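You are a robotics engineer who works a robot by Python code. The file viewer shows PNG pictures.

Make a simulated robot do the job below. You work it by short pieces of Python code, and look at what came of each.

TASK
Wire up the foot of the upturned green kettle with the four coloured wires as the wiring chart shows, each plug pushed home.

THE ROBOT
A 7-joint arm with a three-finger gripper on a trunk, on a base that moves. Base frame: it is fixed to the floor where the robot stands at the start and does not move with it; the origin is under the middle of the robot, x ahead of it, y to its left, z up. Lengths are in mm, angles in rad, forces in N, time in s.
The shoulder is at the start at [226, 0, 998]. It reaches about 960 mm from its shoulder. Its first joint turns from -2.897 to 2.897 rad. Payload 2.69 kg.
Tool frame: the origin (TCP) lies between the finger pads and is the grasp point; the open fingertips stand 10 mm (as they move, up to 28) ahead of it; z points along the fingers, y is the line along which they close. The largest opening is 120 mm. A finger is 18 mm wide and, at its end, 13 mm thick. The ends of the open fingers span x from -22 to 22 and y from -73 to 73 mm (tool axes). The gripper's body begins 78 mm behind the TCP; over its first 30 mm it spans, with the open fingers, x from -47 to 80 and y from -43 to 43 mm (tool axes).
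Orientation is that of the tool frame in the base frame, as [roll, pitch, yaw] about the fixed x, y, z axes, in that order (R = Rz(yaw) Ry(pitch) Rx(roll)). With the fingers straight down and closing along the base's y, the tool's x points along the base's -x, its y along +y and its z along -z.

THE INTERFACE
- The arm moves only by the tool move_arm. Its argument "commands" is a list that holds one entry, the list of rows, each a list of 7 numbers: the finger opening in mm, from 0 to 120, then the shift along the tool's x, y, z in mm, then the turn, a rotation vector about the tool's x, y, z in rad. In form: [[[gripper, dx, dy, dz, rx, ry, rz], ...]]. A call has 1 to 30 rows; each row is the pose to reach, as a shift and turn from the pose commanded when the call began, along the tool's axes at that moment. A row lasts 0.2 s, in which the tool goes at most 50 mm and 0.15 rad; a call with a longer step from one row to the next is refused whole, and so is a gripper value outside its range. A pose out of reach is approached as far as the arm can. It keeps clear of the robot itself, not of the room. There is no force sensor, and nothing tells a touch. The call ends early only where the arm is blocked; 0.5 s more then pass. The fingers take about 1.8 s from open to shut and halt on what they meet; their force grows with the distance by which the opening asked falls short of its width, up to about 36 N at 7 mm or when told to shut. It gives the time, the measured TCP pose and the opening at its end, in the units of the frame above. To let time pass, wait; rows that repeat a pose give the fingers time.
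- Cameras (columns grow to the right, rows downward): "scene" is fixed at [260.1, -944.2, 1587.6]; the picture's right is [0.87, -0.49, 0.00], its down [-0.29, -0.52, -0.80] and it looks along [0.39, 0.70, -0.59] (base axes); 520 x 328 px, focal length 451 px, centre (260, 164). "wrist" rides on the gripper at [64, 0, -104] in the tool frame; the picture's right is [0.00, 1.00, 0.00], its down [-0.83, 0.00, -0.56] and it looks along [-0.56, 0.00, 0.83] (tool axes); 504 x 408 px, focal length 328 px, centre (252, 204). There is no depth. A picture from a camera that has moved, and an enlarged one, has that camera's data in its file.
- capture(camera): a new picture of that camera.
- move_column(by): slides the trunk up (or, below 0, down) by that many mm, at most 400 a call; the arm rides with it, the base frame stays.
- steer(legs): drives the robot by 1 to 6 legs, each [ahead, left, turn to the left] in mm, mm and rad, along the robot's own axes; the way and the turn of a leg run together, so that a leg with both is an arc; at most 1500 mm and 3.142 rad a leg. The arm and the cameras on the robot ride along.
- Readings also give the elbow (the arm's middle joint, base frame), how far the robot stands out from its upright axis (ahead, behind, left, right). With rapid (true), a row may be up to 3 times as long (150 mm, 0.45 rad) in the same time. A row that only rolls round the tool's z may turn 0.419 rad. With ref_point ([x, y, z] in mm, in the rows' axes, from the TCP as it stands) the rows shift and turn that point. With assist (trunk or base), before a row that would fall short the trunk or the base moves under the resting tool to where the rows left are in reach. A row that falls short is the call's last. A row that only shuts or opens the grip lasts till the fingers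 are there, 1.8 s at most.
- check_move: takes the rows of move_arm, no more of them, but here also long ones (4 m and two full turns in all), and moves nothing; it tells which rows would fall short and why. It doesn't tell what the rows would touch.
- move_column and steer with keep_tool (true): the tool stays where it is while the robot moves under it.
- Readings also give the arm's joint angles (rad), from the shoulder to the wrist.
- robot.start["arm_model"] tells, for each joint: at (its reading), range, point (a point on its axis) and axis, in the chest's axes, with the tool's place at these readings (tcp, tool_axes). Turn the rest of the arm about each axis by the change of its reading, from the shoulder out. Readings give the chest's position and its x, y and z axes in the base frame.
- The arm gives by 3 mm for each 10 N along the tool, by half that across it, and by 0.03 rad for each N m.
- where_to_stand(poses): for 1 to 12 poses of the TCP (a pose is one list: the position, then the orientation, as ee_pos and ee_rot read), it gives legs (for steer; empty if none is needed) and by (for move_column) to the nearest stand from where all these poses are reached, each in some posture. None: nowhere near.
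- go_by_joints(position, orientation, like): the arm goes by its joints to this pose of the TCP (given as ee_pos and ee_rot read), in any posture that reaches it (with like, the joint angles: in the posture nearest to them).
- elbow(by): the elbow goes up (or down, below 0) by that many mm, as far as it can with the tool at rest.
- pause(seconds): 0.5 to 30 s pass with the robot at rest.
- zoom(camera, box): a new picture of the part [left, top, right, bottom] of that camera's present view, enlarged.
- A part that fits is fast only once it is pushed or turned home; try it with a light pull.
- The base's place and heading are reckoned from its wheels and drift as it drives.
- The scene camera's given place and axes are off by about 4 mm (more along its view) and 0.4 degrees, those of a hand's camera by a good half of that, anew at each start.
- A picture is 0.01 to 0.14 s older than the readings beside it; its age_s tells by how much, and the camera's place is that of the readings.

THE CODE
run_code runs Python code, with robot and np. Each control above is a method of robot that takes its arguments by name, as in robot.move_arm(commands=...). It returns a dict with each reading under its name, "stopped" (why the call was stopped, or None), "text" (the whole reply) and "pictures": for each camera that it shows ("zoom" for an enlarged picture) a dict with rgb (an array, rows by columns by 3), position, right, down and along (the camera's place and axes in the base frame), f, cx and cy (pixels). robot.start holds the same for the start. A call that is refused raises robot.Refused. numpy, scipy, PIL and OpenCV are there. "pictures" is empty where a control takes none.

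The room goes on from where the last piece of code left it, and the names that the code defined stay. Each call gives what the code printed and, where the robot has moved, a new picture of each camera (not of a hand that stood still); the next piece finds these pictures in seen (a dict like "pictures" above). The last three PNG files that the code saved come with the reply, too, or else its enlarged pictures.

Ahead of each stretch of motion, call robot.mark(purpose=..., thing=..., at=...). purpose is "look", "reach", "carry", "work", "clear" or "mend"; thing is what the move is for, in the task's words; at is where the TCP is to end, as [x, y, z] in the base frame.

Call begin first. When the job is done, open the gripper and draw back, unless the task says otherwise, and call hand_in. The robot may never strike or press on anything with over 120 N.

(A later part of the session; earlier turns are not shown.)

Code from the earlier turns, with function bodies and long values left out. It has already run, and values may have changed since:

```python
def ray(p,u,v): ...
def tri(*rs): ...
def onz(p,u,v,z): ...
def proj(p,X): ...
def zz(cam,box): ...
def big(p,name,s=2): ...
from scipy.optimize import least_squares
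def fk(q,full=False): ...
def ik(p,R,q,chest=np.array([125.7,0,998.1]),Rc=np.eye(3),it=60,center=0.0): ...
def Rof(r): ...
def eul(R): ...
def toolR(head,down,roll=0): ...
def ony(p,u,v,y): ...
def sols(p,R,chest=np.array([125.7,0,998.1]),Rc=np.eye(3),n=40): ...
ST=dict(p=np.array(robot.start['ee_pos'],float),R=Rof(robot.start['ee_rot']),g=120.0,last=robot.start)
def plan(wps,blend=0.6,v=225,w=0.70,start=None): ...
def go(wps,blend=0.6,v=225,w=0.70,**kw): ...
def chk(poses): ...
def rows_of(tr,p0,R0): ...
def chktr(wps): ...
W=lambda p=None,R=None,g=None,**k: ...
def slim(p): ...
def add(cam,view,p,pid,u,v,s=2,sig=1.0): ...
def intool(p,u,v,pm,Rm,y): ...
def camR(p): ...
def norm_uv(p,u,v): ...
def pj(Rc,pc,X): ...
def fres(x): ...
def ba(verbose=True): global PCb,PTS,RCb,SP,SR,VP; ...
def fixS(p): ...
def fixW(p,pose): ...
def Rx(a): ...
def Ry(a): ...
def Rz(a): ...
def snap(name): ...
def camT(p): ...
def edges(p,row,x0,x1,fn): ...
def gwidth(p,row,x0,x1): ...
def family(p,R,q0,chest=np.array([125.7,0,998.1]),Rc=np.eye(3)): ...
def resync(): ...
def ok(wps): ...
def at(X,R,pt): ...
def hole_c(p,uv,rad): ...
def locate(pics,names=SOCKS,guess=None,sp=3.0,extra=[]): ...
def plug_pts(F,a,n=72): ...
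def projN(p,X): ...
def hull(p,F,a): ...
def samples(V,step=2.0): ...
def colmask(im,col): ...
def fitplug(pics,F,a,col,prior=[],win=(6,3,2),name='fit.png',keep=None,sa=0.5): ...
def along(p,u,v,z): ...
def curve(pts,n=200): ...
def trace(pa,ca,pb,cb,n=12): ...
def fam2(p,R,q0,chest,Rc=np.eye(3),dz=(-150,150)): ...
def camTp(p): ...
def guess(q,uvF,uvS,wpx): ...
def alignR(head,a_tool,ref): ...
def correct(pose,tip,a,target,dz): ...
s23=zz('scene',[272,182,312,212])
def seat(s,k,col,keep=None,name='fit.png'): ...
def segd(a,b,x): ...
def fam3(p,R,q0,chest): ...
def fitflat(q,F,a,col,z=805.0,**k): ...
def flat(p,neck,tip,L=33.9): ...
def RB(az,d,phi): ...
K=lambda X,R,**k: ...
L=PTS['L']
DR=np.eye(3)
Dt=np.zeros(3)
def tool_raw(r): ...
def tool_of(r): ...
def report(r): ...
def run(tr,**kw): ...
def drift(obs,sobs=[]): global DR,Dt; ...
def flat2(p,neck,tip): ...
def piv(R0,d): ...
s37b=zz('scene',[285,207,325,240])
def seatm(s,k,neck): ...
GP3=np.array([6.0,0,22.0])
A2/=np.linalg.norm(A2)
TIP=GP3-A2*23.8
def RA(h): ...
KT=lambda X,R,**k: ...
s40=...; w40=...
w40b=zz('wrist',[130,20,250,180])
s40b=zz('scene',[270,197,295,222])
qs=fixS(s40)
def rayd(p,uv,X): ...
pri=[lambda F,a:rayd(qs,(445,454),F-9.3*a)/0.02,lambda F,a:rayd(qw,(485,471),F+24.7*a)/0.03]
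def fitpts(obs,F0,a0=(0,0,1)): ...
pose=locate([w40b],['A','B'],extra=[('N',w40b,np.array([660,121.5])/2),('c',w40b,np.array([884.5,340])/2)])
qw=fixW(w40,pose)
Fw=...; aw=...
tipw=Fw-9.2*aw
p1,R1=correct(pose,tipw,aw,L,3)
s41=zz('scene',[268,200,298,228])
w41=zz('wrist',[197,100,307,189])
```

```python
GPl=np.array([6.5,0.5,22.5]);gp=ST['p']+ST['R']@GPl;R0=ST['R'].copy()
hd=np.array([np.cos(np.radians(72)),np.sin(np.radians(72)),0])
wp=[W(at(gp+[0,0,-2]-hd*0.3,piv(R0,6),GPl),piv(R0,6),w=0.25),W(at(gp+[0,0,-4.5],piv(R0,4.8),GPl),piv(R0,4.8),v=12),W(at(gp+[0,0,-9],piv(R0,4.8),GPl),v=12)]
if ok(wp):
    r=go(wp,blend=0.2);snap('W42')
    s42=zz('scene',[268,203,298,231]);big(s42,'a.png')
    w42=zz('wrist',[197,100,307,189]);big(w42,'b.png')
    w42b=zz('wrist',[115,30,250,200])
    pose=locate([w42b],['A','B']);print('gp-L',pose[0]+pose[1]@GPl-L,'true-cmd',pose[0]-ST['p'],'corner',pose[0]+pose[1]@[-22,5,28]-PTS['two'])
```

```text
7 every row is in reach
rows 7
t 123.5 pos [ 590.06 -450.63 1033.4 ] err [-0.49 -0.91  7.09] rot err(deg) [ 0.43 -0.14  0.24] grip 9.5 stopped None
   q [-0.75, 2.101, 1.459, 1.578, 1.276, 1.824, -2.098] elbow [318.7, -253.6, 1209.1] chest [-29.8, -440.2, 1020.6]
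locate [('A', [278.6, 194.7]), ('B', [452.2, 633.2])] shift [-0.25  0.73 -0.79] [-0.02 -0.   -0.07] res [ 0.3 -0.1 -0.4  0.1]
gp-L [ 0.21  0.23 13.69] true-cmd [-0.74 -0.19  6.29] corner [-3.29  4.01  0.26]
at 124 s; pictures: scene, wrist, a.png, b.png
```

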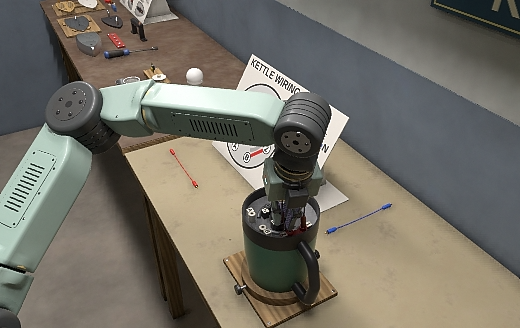

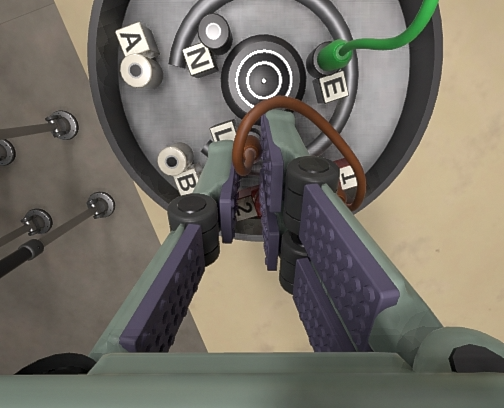

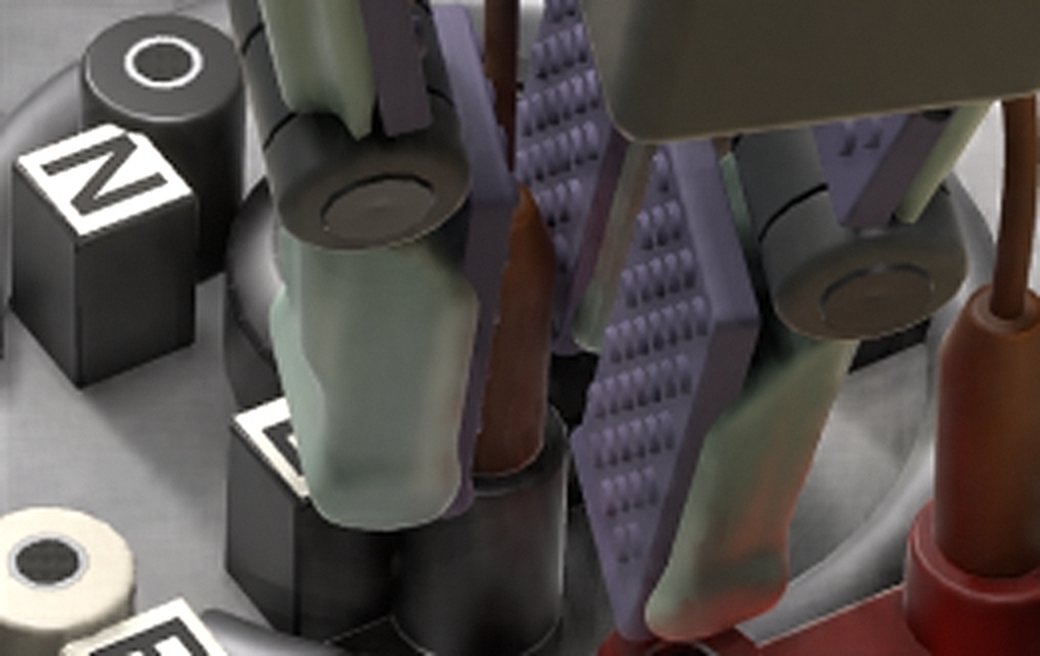

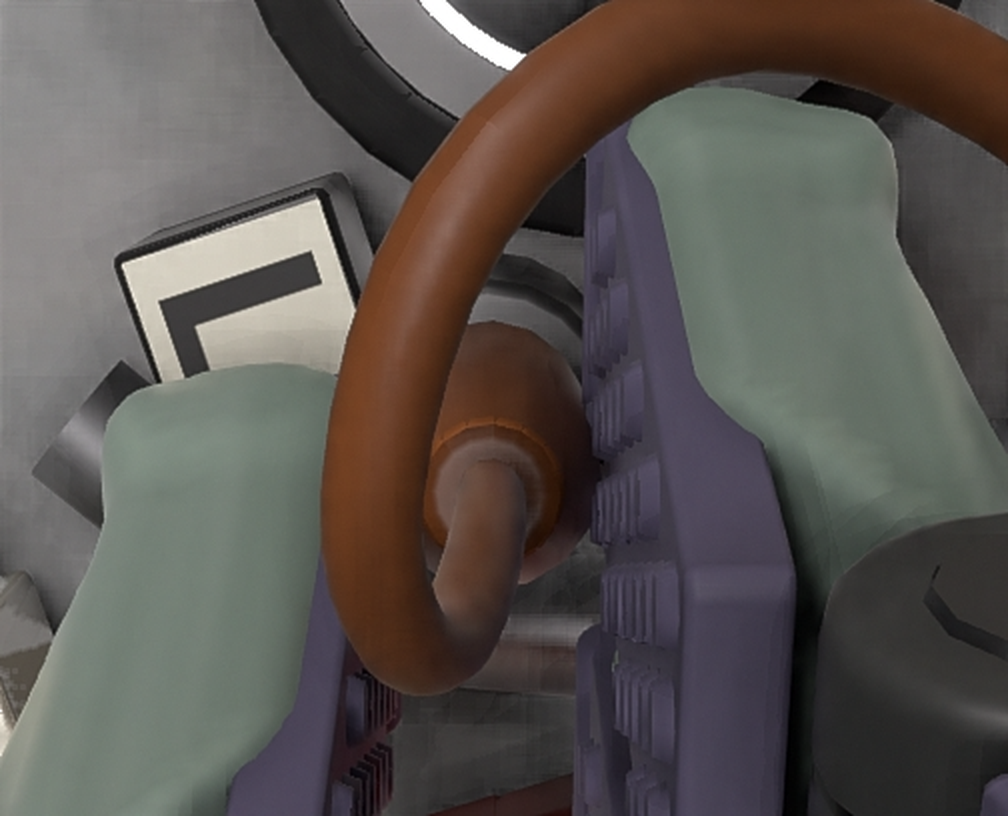

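```python
def seate(s,k,row):
    """height of the face from the row (2x) of its near edge"""
    q=fixS(s);u=(SP[:2]-PTS[k][:2]);u/=np.linalg.norm(u);X=PTS[k]+np.r_[u*4.8,0]
    r0=proj(q,X)[1]*2;r1=proj(q,X+[0,0,1])[1]*2;print(k,'face height',round((row-r0)/(r1-r0),2))
seate(s42,'L',474);seate(s37b,'one',409);seate(s23,'E',558);seate(s23,'G',245)
robot.mark(purpose='work',thing='light pull on the brown plug in L',at=list(ST['p']+[0,0,6]))
r=go([W(ST['p']+[0,0,6.2],v=20)],blend=0.2);snap('W43')
s43=zz('scene',[268,203,298,231]);big(s43,'a.png')
w43b=zz('wrist',[115,30,250,200])
pose=locate([w43b],['A','B']);print('gp-L',pose[0]+pose[1]@GPl-L,'true-cmd',pose[0]-ST['p'])
```

```text
L face height -0.08
one face height 0.03
E face height -0.13
G face height -0.04
rows 3
t 124.4 pos [ 590.36 -450.43 1033.5 ] err [-0.19 -0.71  0.99] rot err(deg) [0.04 0.34 0.16] grip 9.5 stopped None
   q [-0.75, 2.101, 1.457, 1.573, 1.269, 1.827, -2.093] elbow [321.6, -253.1, 1206.2] chest [-28.6, -439.7, 1020.5]
locate [('A', [278.7, 195.2]), ('B', [452.7, 633.0])] shift [-0.27  0.76 -0.76] [-0.01 -0.   -0.03] res [ 0.1 -0.  -0.2  0. ]
gp-L [ 0.33  0.32 13.71] true-cmd [-0.46  0.04  0.22]
at 124 s; pictures: scene, wrist, a.png
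```

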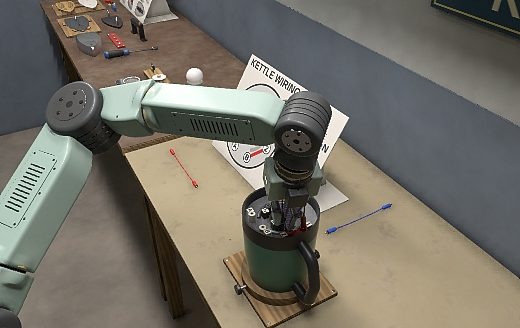

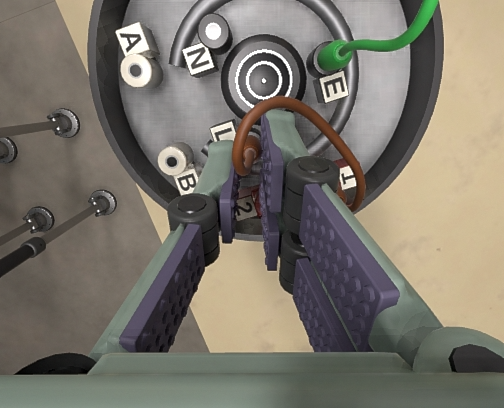

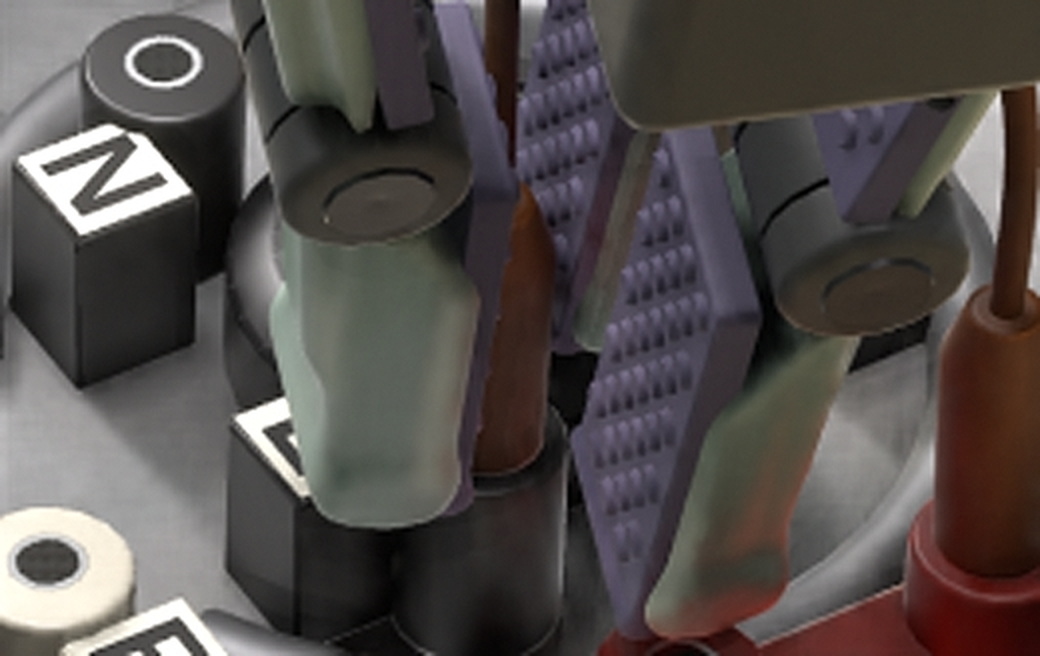

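```python
A_,B_,N_,T_=PTS['A'],PTS['B'],PTS['N'],PTS['two']
GP=np.array([-6.3,0.5,24.3])
P=[('redpick',[575,139,804],toolR(-90,90),GP,0.5),('bluepick',[800,-357,804],toolR(0,90),GP,-1),('Blvl',B_+[0,0,22],toolR(-88,2),GP,1),('Bpiv',B_+[0,0,18],toolR(-88,62),GP,0.8),
('redP2',[528,-475,932],toolR(38,70),GP3,-1.5),('two',T_+[0,0,14],toolR(72,77),GP3,-2),('Alvl',A_+[0,0,22],toolR(-108,2),GP,1),('Apiv',A_+[0,0,18],toolR(-108,62),GP,1),('blueP2',[508,-400,932],toolR(-5,70),GP3,-1),('N',N_+[0,0,14],toolR(-80,70),GP3,0.5)]
for sx,sy in[(180,-350)]:
    ch=np.array([sx-100,sy,1021.]);print('---',sx,sy)
    for nm,X,R,g,q7 in P:
        print(nm);fam2(at(X,R,g),R,[-0.9,1.8,1.3,1.8,1.2,1.6,q7],ch)
```

```text
--- 180 -350
redpick
   elbow [273.45 -13.11 928.08] [-1.38  1.25  0.95  1.25  2.12  2.01  1.93]
   elbow [246.29   3.95 986.61] [-1.48  1.45  1.28  1.25  1.79  1.81  1.85]
   elbow [ 237.1     6.61 1041.77] [-1.51  1.62  1.53  1.25  1.53  1.63  1.83]
   elbow [ 241.24   -1.67 1097.  ] [-1.49  1.8   1.78  1.25  1.28  1.45  1.86]
   elbow [ 261.32  -23.05 1152.73] [-1.42  1.99  2.09  1.25  0.98  1.27  1.95]
bluepick
   elbow [ 502.29 -213.19  930.06] [-0.48  1.26  0.96  1.24  2.11  2.   -0.53]
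   elbow [ 498.61 -181.71  988.95] [-0.58  1.45  1.28  1.24  1.78  1.8  -0.61]
   elbow [ 494.62 -173.63 1048.69] [-0.61  1.65  1.56  1.24  1.5   1.61 -0.63]
   elbow [ 490.49 -185.72 1107.42] [-0.58  1.84  1.84  1.24  1.23  1.42 -0.59]
   elbow [ 486.32 -220.4  1163.24] [-0.49  2.03  2.17  1.24  0.9   1.23 -0.48]
Blvl
   elbow [265.96 -41.45 852.87] [-1.4   1.05  1.2   2.14  0.67  1.11  0.91]
   elbow [249.13 -11.56 913.58] [-1.47  1.25  1.34  2.14  0.46  1.    1.11]
   elbow [239.68   3.21 970.56] [-1.5   1.42  1.44  2.14  0.25  0.94  1.31]
   elbow [ 235.24    7.44 1027.57] [-1.52  1.59  1.54  2.14  0.03  0.91  1.52]
   elbow [ 235.52    1.8  1084.35] [-1.51  1.75  1.63  2.14 -0.19  0.93  1.73]
   elbow [ 240.71  -14.1  1140.79] [-1.49  1.93  1.73  2.14 -0.4   0.98  1.93]
   elbow [ 252.84  -44.9  1201.19] [-1.44  2.12  1.86  2.14 -0.62  1.08  2.14]
Bpiv
   elbow [ 455.43 -123.53  960.11] [-0.75  1.32  0.66  2.04  1.23  2.01  0.18]
   elbow [ 415.55  -75.47 1018.32] [-0.94  1.5   0.85  2.04  1.1   1.77  0.29]
   elbow [ 377.42  -52.13 1077.2 ] [-1.07  1.67  0.99  2.04  0.98  1.59  0.4 ]
   elbow [ 342.97  -46.95 1132.64] [-1.17  1.84  1.09  2.04  0.85  1.43  0.51]
   elbow [ 306.67  -58.32 1193.45] [-1.26  2.03  1.18  2.04  0.69  1.28  0.67]
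redP2
   elbow [ 491.48 -181.35 1094.48] [-0.59  1.74  1.17  2.29  1.43  2.01 -2.36]
   elbow [ 465.45 -171.66 1153.56] [-0.66  1.92  1.24  2.29  1.35  1.82 -2.32]
   elbow [ 433.96 -173.47 1208.62] [-0.72  2.09  1.3   2.29  1.28  1.64 -2.27]
two
   elbow [ 475.26 -195.45 1161.7 ] [-0.58  1.94  1.2   1.83  1.23  2.01 -2.59]
   elbow [ 440.28 -195.21 1218.87] [-0.65  2.13  1.32  1.83  1.1   1.82 -2.51]
Alvl
   elbow [333.98 -68.08 854.65] [-1.17  1.04  1.04  1.81  0.53  1.56  1.  ]
   elbow [316.55 -33.47 911.35] [-1.26  1.23  1.24  1.81  0.36  1.47  1.18]
   elbow [306.12 -14.71 970.66] [-1.31  1.41  1.41  1.81  0.18  1.42  1.37]
   elbow [ 301.84   -9.43 1026.47] [-1.32  1.58  1.54  1.81  0.02  1.4   1.54]
   elbow [ 302.51  -15.21 1082.37] [-1.32  1.75  1.67  1.81 -0.14  1.41  1.71]
   elbow [ 309.09  -34.48 1142.02] [-1.28  1.94  1.83  1.81 -0.32  1.46  1.9 ]
   elbow [ 322.84  -69.61 1199.44] [-1.2   2.13  2.04  1.81 -0.49  1.54  2.09]
Apiv
   elbow [428.97 -89.34 990.5 ] [-0.88  1.42  0.78  1.9   1.05  2.    0.64]
   elbow [ 390.33  -57.18 1050.62] [-1.03  1.6   0.96  1.9   0.92  1.81  0.78]
   elbow [ 354.76  -46.52 1111.64] [-1.14  1.78  1.1   1.9   0.79  1.64  0.92]
   elbow [ 325.13  -52.51 1166.94] [-1.22  1.95  1.22  1.9   0.66  1.52  1.06]
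   elbow [ 296.38  -75.37 1225.68] [-1.29  2.15  1.33  1.9   0.49  1.41  1.23]
blueP2
   elbow [414.45 -75.62 996.34] [-0.94  1.44  0.92  2.54  1.47  2.01 -1.41]
   elbow [ 382.51  -51.92 1052.63] [-1.06  1.6   0.99  2.54  1.42  1.81 -1.38]
   elbow [ 348.22  -42.   1108.74] [-1.16  1.77  1.04  2.54  1.36  1.62 -1.35]
   elbow [ 311.93  -45.18 1164.31] [-1.26  1.93  1.07  2.54  1.3   1.44 -1.3 ]
   elbow [ 270.45  -64.26 1223.56] [-1.37  2.12  1.09  2.54  1.22  1.23 -1.24]
N
   elbow [428.2  -87.91 997.22] [-0.88  1.44  0.79  1.95  1.27  2.01  0.25]
   elbow [ 391.4   -58.24 1053.3 ] [-1.02  1.6   0.95  1.95  1.15  1.8   0.33]
   elbow [ 350.12  -46.94 1121.36] [-1.15  1.81  1.09  1.95  1.    1.59  0.44]
   elbow [ 318.97  -54.41 1176.49] [-1.23  1.98  1.2   1.95  0.86  1.44  0.56]
at 124 s; pictures: none, as the robot has not moved
```

```python
ST['p']=pose[0]-[0,0,0.2]+[0,0,1.6]
p0,R0=ST['p'].copy(),ST['R'].copy()
wp=[W(p0-hd*10+[0,0,12],g=18,v=50),W(p0-hd*55+[0,0,28],g=22,v=120),W([500,-490,1075],toolR(45,72),28),W([465,-250,1040],toolR(-25,80),30)]
if ok(wp):
    robot.mark(purpose='clear',thing='brown plug in L',at=list(p0-hd*55+[0,0,28]))
    r=run([(p0+[0,0,-0.5],R0,16)])
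    robot.mark(purpose='reach',thing='red wire',at=[575,133,828])
    r=go(wp,v=200,w=0.65,blend=0.35)
    r=robot.steer(legs=[[107,93,0]]);ST['last']=r;resync();report(r);print(r['robot x, y, heading'])
    s44=zz('scene',[240,160,330,240]);big(s44,'a.png')
    zr3=zz('scene',[150,140,220,195]);big(zr3,'b.png')
```

```text
18 every row is in reach
t 125.0 pos [ 590.15 -448.63 1033.3 ] err [ 0.07  1.04 -0.34] rot err(deg) [0.04 0.34 0.16] grip 15.7 stopped None
   q [-0.75, 2.101, 1.457, 1.569, 1.269, 1.829, -2.091] elbow [320.3, -254.6, 1206.2] chest [-28.7, -439.7, 1020.8]
rows 19
t 129.3 pos [ 464.68 -250.53 1038.1 ] err [-0.32 -0.53 -1.9 ] rot err(deg) [-0.07  0.19 -0.04] grip 28.9 stopped None
   q [-1.52, 1.84, 1.089, 1.874, 1.154, 1.754, -0.056] elbow [116.6, -94.2, 1130.7] chest [-28.7, -439.7, 1020.8]
t 130.9 pos [ 570.96 -156.88 1038.5 ] err [0. 0. 0.] rot err(deg) [0. 0. 0.] grip 28.9 stopped None
   q [-1.518, 1.84, 1.089, 1.874, 1.154, 1.756, -0.058] elbow [225.2, -5.5, 1133.2] chest [77.6, -345.0, 1020.2]
[-48.4, -344.4, -0.0]
at 131 s; pictures: scene, wrist, a.png, b.png
```

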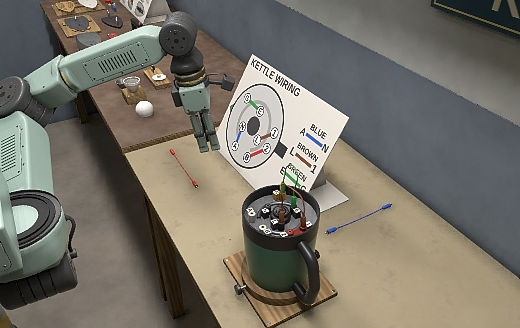

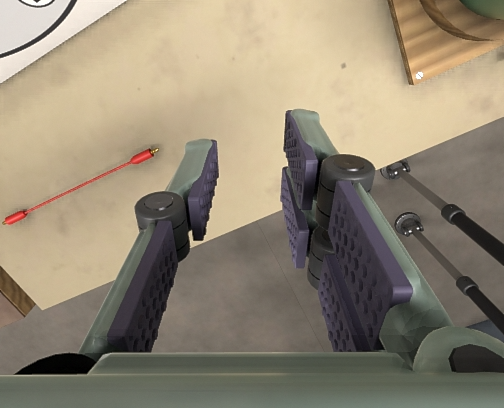

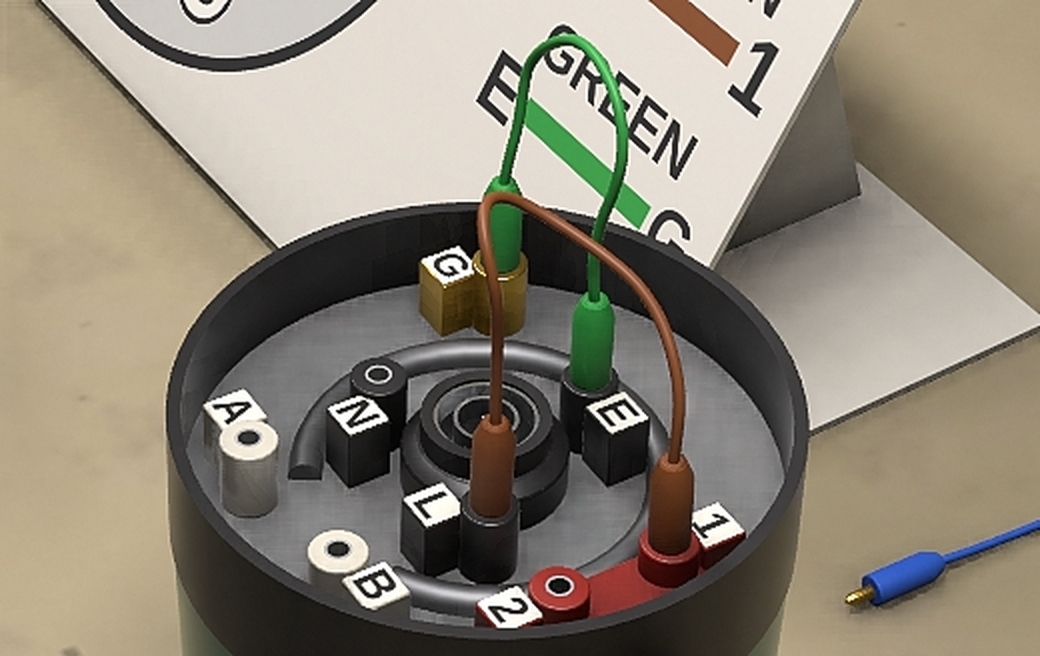

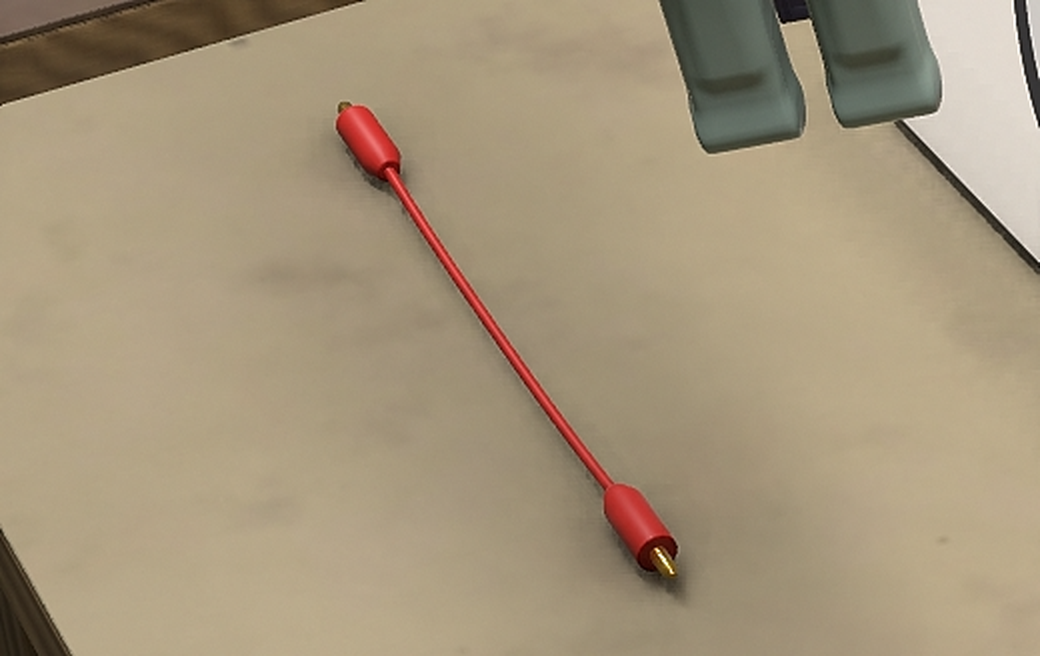

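```python
W44=seen['wrist']
drift([(PTS['rtip1'],W44,(158.5,150),1.0),(PTS['rtip2'],W44,(3,223),1.5)])
Fr,ar=fitplug([fixS(zr3)],PTS['rtip2']+[0,-9,0],[0,-1,0],'red',prior=[lambda F,a:(F[2]-803.2)/0.001,lambda F,a:a[2]/0.0001],win=(6,3,2))
hb=-90.5;ar=np.array([np.cos(np.radians(hb)),np.sin(np.radians(hb)),0])
Rg=toolR(hb,90);pg=at(PTS['rtip2']+29.3*ar,Rg,[-3.3,0,24.0]);print(pg)
wp=[W(pg+[0,-25,95],Rg,26),W(pg+[0,0,20],g=24,v=120)]
if ok(wp):
    r=go(wp,v=200,w=0.65,blend=0.4);snap('W45')
    w45=zz('wrist',[197,125,307,214]);big(w45,'a.png')
```

```text
drift [ 3.89 -2.15  0.84] [ 0.04 -0.    0.16] res [ 0.5 -0.4 -0.6  0.6  0.2 -0.1  0.6  0.3 -0.   0.1]
face [576.13 158.39 803.2 ] axis [-0.002, -1.0, 0.0] tip [576.15 167.99 803.2 ] n [53] med 0.39 sd [0.08 0.13 0.  ] [0.36 0.13]
[575.44 134.53 827.29]
14 every row is in reach
rows 15
t 134.4 pos [577.45 134.49 847.9 ] err [ 2.01 -0.05  0.61] rot err(deg) [-0.12 -0.15 -0.08] grip 23.9 stopped None
   q [-1.508, 1.648, 1.508, 1.234, 1.517, 1.655, 1.855] elbow [234.9, 13.6, 1050.0] chest [77.1, -346.0, 1021.2]
at 134 s; pictures: scene, wrist, fit.png, a.png
```

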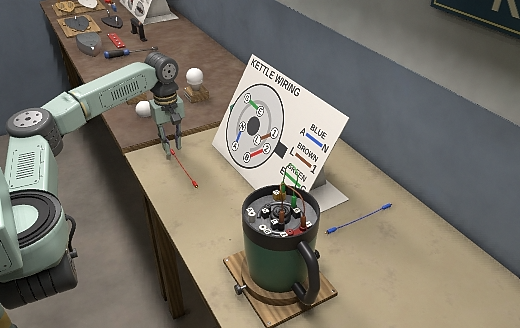

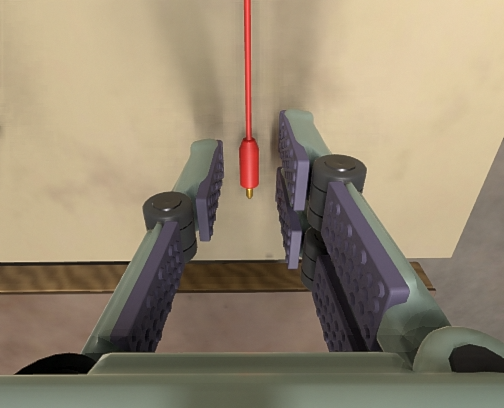

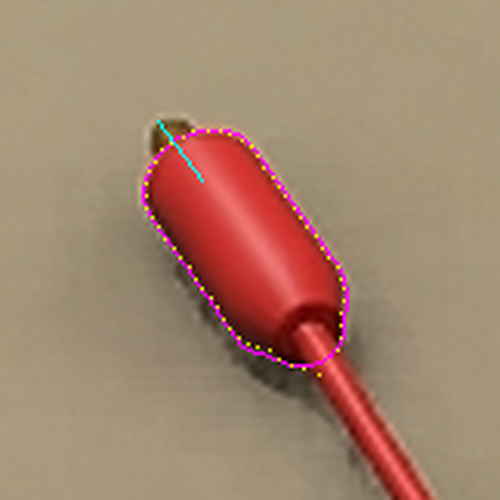

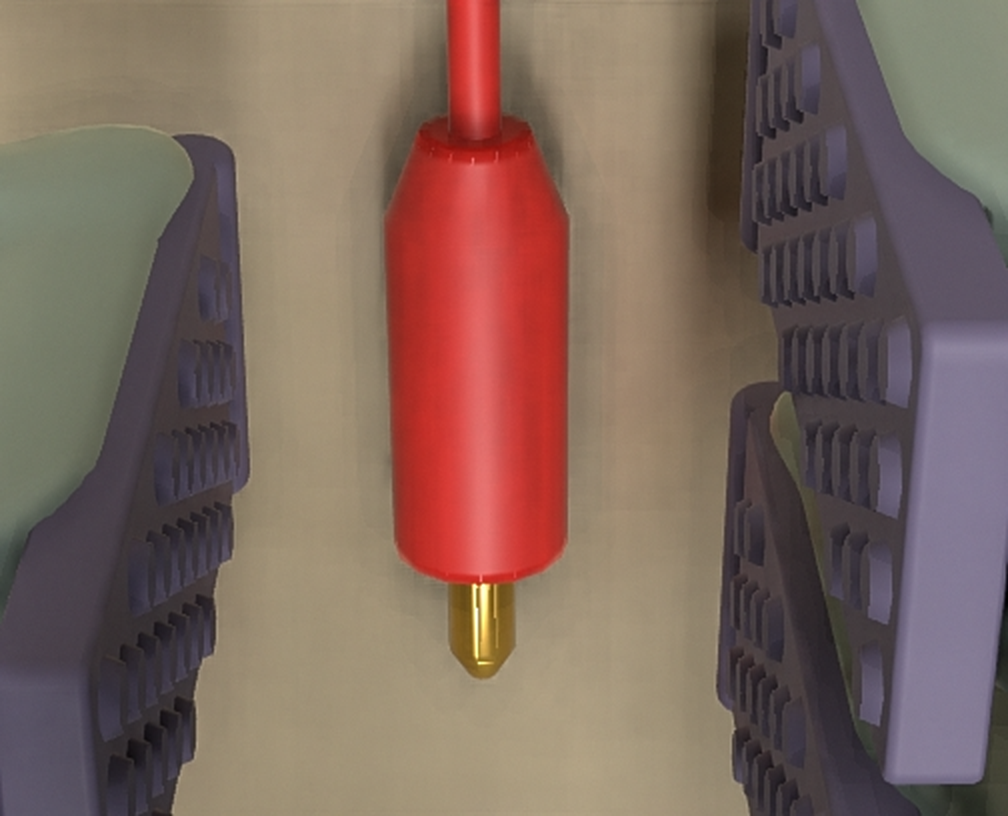

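```python
n,t=flat(w45,(475,138),(482,675))
d=np.array([n[0]-1.1,(n[1]+t[1])/2-0.3,n[2]-24.1]);print(d)
assert 18<d[2]<23
p1=ST['p']+ST['R']@d
tr=plan([W(p1,g=18,v=50)],blend=0.3);tr+=[(p1,ST['R'],6.5)]*2
r=run(tr);snap('W46')
w46=zz('wrist',[192,145,312,242]);big(w46,'a.png')
```

```text
z 44.8 neck [ 1.63 -0.25 44.81] tip [-32.26   0.09  44.81]
[ 0.53 -0.38 20.71]
t 136.2 pos [577.15 134.69 828.  ] err [1.34 0.69 1.42] rot err(deg) [-0.   -0.15 -0.08] grip 9.3 stopped None
   q [-1.506, 1.621, 1.529, 1.239, 1.536, 1.627, 1.852] elbow [235.5, 11.3, 1039.2] chest [77.1, -346.0, 1021.2]
at 136 s; pictures: scene, wrist, a.png
```

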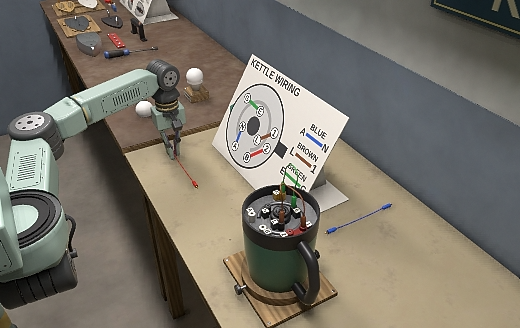

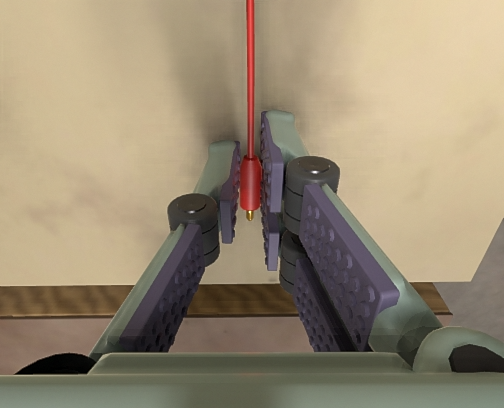

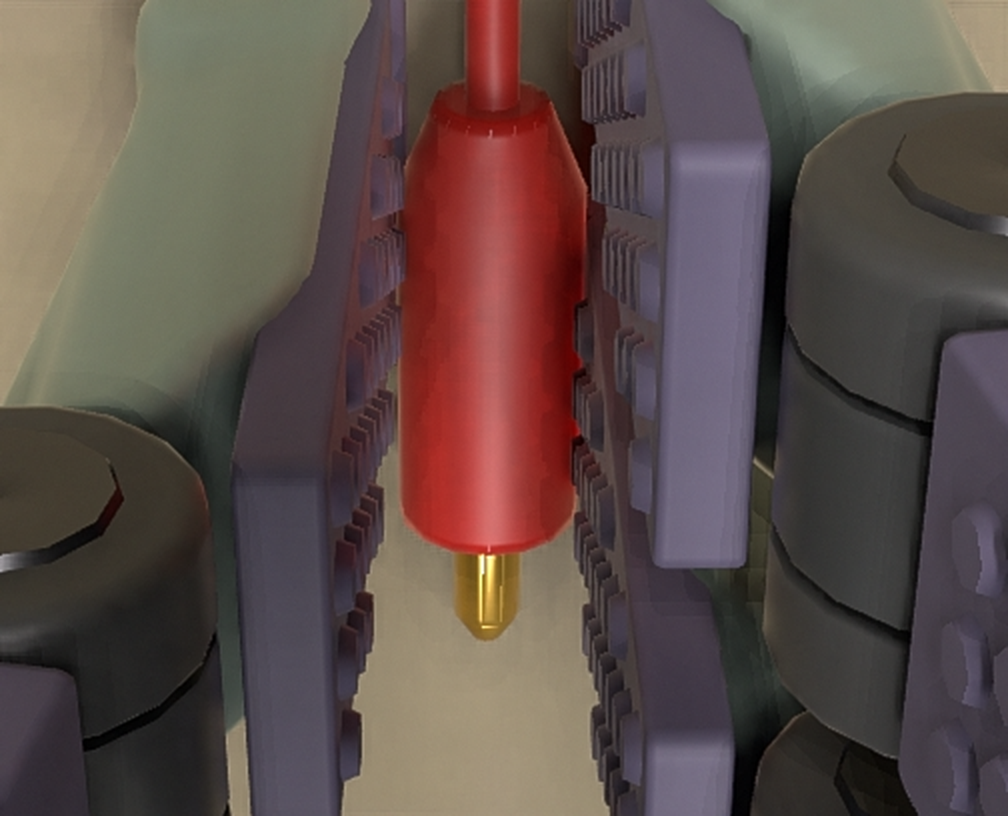

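```python
print(ST['p'],ST['g']);print(ST['last']['text'])
print(flat(w46,(493,110),(486,637)))
```

```text
[575.81 134.   826.58] 6.5
t: 136.2
ee_pos: [573.4, 140.1, 828.0]
ee_rot: [-3.139, 0.0, -1.586]
gripper_width: 9.3
joint angles: [-1.506, 1.621, 1.529, 1.239, 1.536, 1.627, 1.852]
elbow: [235.5, 11.3, 1039.2]
joints allow a turn about the tool's z of: [1.047, -4.887]
trunk travel left (down, up): [-598.0, 15.0]
robot x, y, heading: [-48.0, -344.0, -0.0]
stands out: [666.0, 306.0, 532.0, 306.0]
chest position: [77.1, -346.0, 1021.2]
chest axes: [[1.0, 0.0004, 0.0001], [-0.0004, 1.0, 0.0], [-0.0001, 0.0, 1.0]]
z 24.3 neck [ 1.91  0.64 24.34] tip [-31.99   0.27  24.34]
(array([ 1.91,  0.64, 24.34]), array([-31.99,   0.27,  24.34]))
at 136 s; pictures: none, as the robot has not moved
```

```python
s=robot.capture(camera='scene')['pictures']['scene'];big(s,'scene.png')
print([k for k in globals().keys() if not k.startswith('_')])
```

```text
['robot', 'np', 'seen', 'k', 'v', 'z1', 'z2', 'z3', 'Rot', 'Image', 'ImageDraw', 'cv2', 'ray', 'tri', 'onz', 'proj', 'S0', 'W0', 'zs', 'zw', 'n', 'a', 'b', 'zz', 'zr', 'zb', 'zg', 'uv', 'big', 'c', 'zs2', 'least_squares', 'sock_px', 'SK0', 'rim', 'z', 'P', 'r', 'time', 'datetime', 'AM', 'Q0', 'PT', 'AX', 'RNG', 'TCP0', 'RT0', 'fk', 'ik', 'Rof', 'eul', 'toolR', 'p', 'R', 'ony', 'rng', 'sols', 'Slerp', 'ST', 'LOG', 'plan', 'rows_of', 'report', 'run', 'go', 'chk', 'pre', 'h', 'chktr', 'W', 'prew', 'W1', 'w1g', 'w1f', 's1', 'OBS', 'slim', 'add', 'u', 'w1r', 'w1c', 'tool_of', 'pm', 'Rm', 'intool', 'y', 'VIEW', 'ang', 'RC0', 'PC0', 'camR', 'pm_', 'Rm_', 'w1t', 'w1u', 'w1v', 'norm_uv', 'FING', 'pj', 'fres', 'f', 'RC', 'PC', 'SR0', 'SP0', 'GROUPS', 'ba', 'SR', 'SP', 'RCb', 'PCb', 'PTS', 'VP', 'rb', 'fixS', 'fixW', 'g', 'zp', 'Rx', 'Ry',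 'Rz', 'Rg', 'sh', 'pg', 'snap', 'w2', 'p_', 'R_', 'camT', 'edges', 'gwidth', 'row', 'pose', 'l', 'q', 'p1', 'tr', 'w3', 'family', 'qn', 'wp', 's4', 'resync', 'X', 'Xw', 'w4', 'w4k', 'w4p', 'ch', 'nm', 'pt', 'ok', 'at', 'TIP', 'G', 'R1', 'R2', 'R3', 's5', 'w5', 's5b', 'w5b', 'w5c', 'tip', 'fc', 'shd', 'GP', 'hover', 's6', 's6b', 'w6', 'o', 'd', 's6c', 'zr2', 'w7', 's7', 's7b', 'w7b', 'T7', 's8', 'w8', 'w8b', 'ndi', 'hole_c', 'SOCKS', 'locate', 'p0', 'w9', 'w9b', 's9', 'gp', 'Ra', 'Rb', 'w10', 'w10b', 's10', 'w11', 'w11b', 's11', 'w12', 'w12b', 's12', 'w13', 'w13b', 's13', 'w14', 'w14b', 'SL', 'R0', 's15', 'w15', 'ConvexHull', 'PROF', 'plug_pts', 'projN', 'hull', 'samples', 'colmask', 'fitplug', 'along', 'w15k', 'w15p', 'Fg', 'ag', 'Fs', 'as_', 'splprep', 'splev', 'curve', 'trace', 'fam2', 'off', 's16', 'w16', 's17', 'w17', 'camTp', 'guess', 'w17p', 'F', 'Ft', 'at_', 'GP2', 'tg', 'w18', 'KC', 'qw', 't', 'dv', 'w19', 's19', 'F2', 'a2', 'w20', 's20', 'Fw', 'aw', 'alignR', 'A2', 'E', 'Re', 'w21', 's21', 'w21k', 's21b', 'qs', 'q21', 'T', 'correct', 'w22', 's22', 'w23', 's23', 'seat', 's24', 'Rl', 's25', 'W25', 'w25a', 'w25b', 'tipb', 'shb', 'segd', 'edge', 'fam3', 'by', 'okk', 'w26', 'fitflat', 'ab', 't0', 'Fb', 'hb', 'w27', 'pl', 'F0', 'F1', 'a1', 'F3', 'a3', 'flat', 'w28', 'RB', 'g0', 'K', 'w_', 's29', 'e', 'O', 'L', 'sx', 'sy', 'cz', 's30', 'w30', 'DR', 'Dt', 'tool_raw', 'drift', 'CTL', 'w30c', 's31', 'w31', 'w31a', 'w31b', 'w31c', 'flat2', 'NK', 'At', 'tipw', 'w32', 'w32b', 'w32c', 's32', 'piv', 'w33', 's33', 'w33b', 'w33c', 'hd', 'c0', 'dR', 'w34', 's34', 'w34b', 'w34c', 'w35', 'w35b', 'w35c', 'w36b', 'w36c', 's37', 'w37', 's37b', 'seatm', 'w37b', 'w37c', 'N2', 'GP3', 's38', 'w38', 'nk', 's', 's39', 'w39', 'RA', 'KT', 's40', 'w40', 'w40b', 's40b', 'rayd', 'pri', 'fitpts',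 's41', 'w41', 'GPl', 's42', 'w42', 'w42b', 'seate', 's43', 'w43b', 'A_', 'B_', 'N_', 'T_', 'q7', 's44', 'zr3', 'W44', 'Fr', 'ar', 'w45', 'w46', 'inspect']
at 136 s; pictures: scene.png
```

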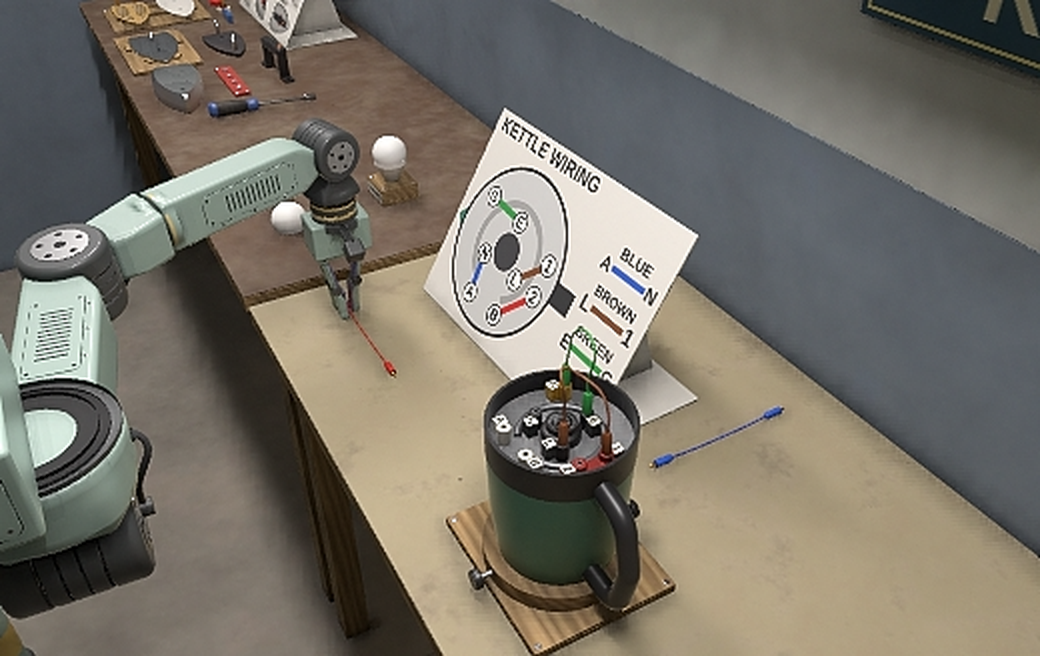

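```python
TIP=np.array([-32.0,0.27,24.35]);GP=np.array([-6.3,0.5,24.35])
g0=ST['p']+ST['R']@GP;print(g0,B_)
Rb_=toolR(-88,2,-0.5)
wp=[K(g0+[0,-2,22],RB(-90.5,90,4),v=120),
    K(g0+[-3,-22,70],RB(-95,90,30)),
    K(g0+[-10,-70,140],RB(-108,80,55)),
    K(g0+[-20,-150,205],RB(-128,45,55)),
    K([548,-130,1040],RB(-140,22,55)),
    K([545,-310,1048],Rb_),
    KT([549,-405,1018],Rb_,v=150),
    KT(B_+[0,0,6],Rb_,v=80)]
print(ok(wp))
q=np.array(ST['last']['joint angles']);ch=np.array(ST['last']['chest position'])
for i,(p,R,g) in enumerate(plan(wp)):
    q,e=ik(DR.T@(p-Dt),DR.T@R,q,ch)
    if i%3==0: print(i,p,q,round(e,4),fk(q,True)[2][3]+ch)
```

```text
[575.37 140.3  802.23] [ 556.25 -433.88  999.23]
27 every row is in reach
True
0 [575.51 133.64 830.46] [-1.52  1.62  1.52  1.25  1.53  1.62  1.85] 0.0 [ 231.31   11.07 1041.83]
3 [567.79 123.44 868.91] [-1.7   1.58  1.39  1.46  1.5   1.49  1.85] 0.0001 [ 163.96   15.34 1032.17]
6 [555.55 100.31 913.72] [-1.89  1.43  1.23  1.63  1.37  1.35  1.99] 0.0 [ 97.79   4.78 982.12]
9 [545.97  66.4  962.56] [-1.89  1.32  1.1   1.58  1.1   1.42  2.11] 0.0 [ 95.32  -1.17 948.64]
12 [ 544.09   28.37 1000.89] [-1.75  1.39  1.07  1.37  0.83  1.67  2.  ] 0.0 [142.88  11.1  974.61]
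15 [ 543.55  -38.96 1033.52] [-1.65  1.41  1.1   1.34  0.57  1.8   1.74] 0.0 [180.55  13.36 979.87]
18 [ 544.   -151.99 1051.83] [-1.63  1.36  1.17  1.6   0.37  1.66  1.42] 0.0 [189.43  10.25 959.63]
21 [ 545.03 -277.28 1054.29] [-1.62  1.31  1.26  1.92  0.3   1.34  1.2 ] 0.0 [194.71   6.1  940.12]
24 [ 548.72 -367.05 1050.34] [-1.55  1.31  1.31  2.09  0.34  1.1   1.14] 0.0 [220.1    3.26 937.38]
27 [ 555.4  -408.29 1039.1 ] [-1.49  1.31  1.35  2.14  0.38  0.98  1.14] 0.0 [241.11  -0.41 935.6 ]
at 136 s; pictures: scene, wrist
```

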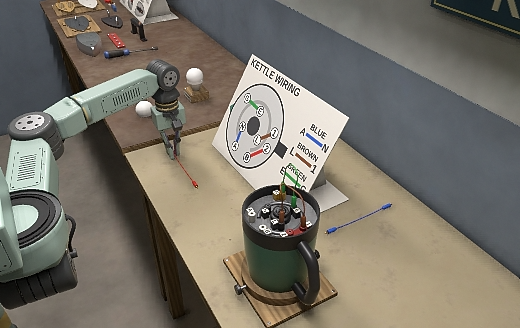

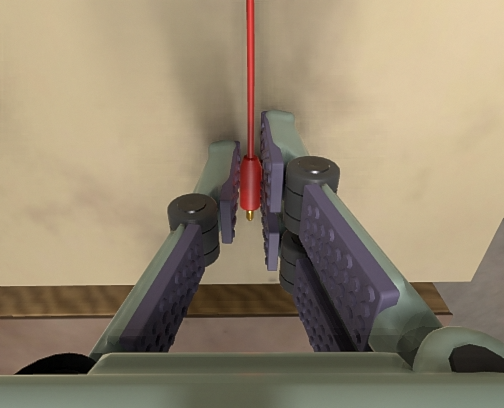

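```python
robot.mark(purpose='carry',thing='red wire, first plug to socket B',at=wp[-1]['p'].round(1).tolist())
r=go(wp)
s47=zz('scene',[220,160,340,270]);big(s47,'a.png')
w47=zz('wrist',[192,145,312,265]);big(w47,'b.png')
```

```text
rows 29
t 142.6 pos [ 557.73 -410.12 1039.8 ] err [1.74 0.54 1.75] rot err(deg) [-0.02 -0.19  0.01] grip 9.6 stopped None
   q [-1.48, 1.316, 1.349, 2.145, 0.379, 0.972, 1.145] elbow [244.8, 1.6, 936.5] chest [77.3, -344.8, 1020.0]
at 143 s; pictures: scene, wrist, a.png, b.png
```

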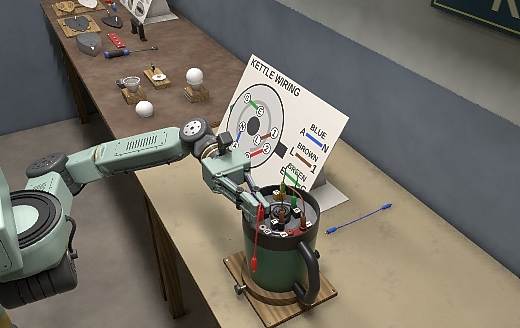

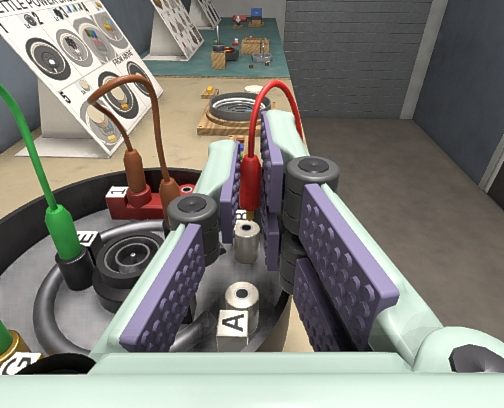

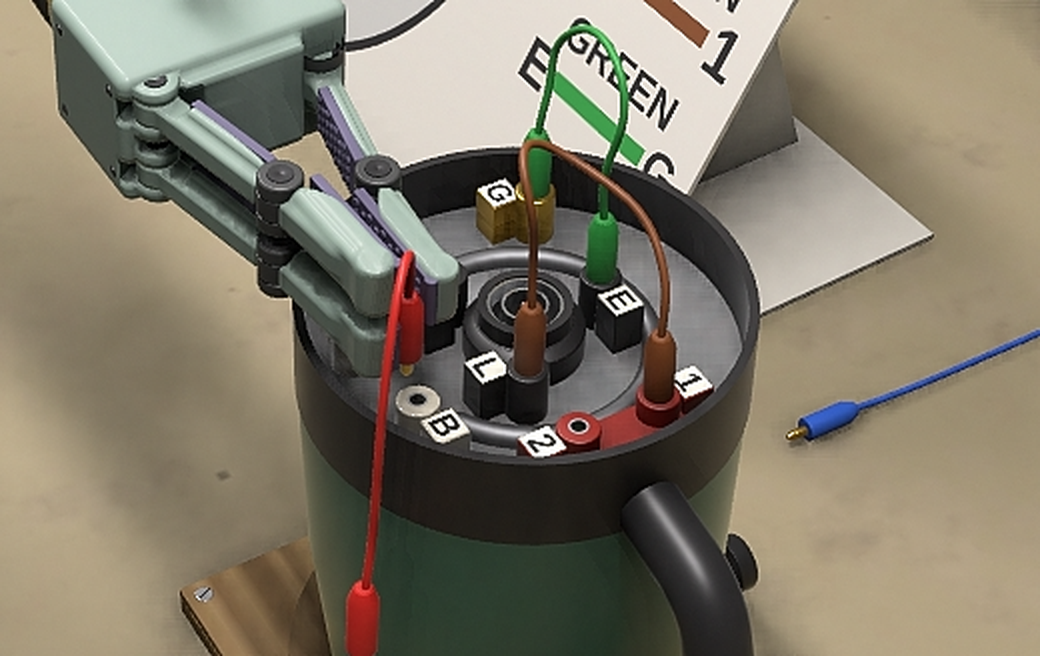

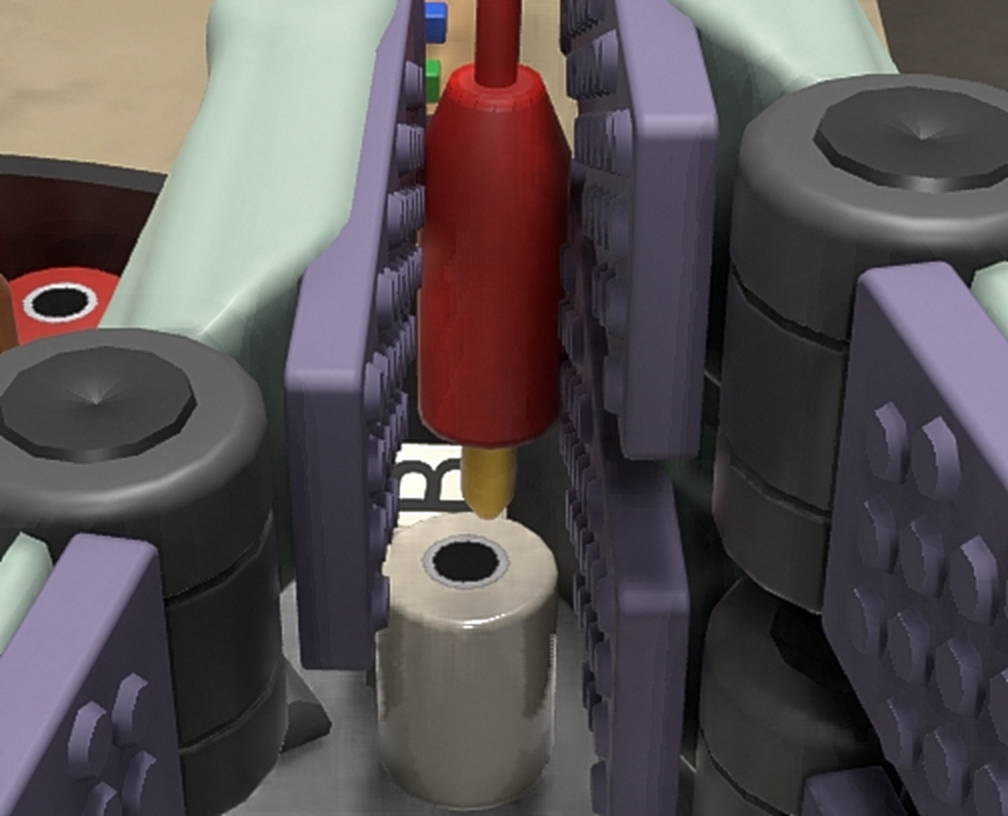

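```python
w47b=zz('wrist',[200,255,284,335]);big(w47b,'c.png')
pose=locate([w47,w47b],['A','B','two'])
n,t=flat(w47,(497,87),(487,516))
s47b=zz('scene',[245,185,295,240]);big(s47b,'a.png')
qs=fixS(s47b)
for nm,X in [('tip',pose[0]+pose[1]@t),('neck',pose[0]+pose[1]@n),('B',B_)]: print(nm,X,proj(qs,X)*2)
tipw=pose[0]+pose[1]@t;print(tipw-B_, pose[1]@(n-t)/33.9)
```

```text
Traceback (most recent call last):
  File "code102", line 2, in <module>
    pose=locate([w47,w47b],['A','B','two'])
  File "code34", line 30, in locate
    r=least_squares(res,np.zeros(6),loss='soft_l1')
  File "code34", line 29, in res
    return np.r_[np.concatenate([(pj(R@RCb,P+R@PCb,PTS[k])-norm_uv(p,*c))*np.linalg.norm(PTS[k]-P-R@PCb)/0.12 for k,p,c in obs]),x[:3]/sp,x[3:]/0.003]
                 ~~~~~~~~~~~~~~^^^^^^^^^^^^^^^^^^^^^^^^^^^^^^^^^^^^^^^^^^^^^^^^^^^^^^^^^^^^^^^^^^^^^^^^^^^^^^^^^^^^^^^^^^^^^^^^^
ValueError: need at least one array to concatenate
at 143 s; pictures: c.png
```

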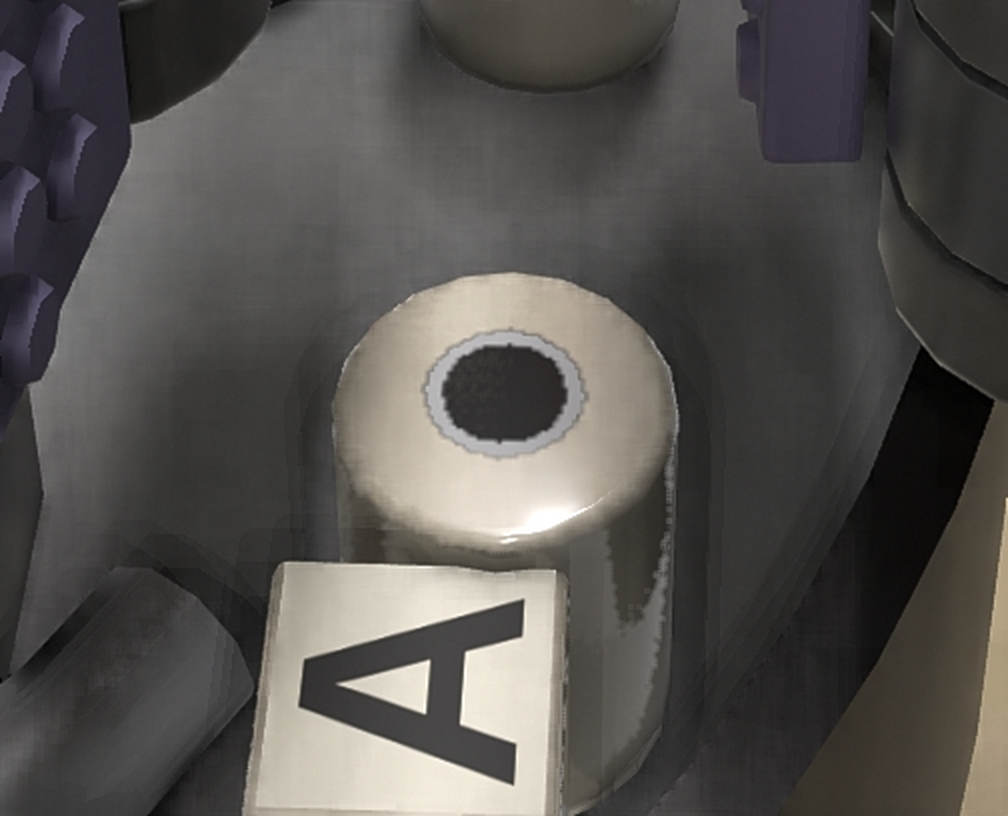

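```python
ex=[('B',w47,np.array([466,562])/2),('two',w47,np.array([61,302.5])/2),('A',w47b,np.array([505,393.5])/2)]
pose=locate([],extra=ex,sp=8)
n,t=flat(w47,(497,87),(487,516))
s47b=zz('scene',[245,185,295,240]);big(s47b,'a.png')
qs=fixS(s47b)
for nm,X in [('tip',pose[0]+pose[1]@t),('neck',pose[0]+pose[1]@n),('B',B_)]: print(nm,X,proj(qs,X)*2)
tipw=pose[0]+pose[1]@t;print(tipw-B_, pose[1]@(n-t)/33.9)
```

```text
locate [('B', [466.0, 562.0]), ('two', [61.0, 302.5]), ('A', [505.0, 393.5])] shift [-3.57  2.21 -0.98] [ 0.01 -0.01 -0.07] res [ 0.7  0.2 -0.1 -0.  -0.5 -0.1]
z 23.6 neck [ 2.36  0.76 23.63] tip [-31.54   0.1   23.63]
tip [ 554.66 -430.42 1006.49] [413.73 456.43]
neck [ 554.22 -431.61 1040.37] [415.46 298.85]
B [ 556.25 -433.88  999.23] [433.73 500.61]
[-1.59  3.45  7.26] [-0.01 -0.04  1.  ]
at 143 s; pictures: a.png
```

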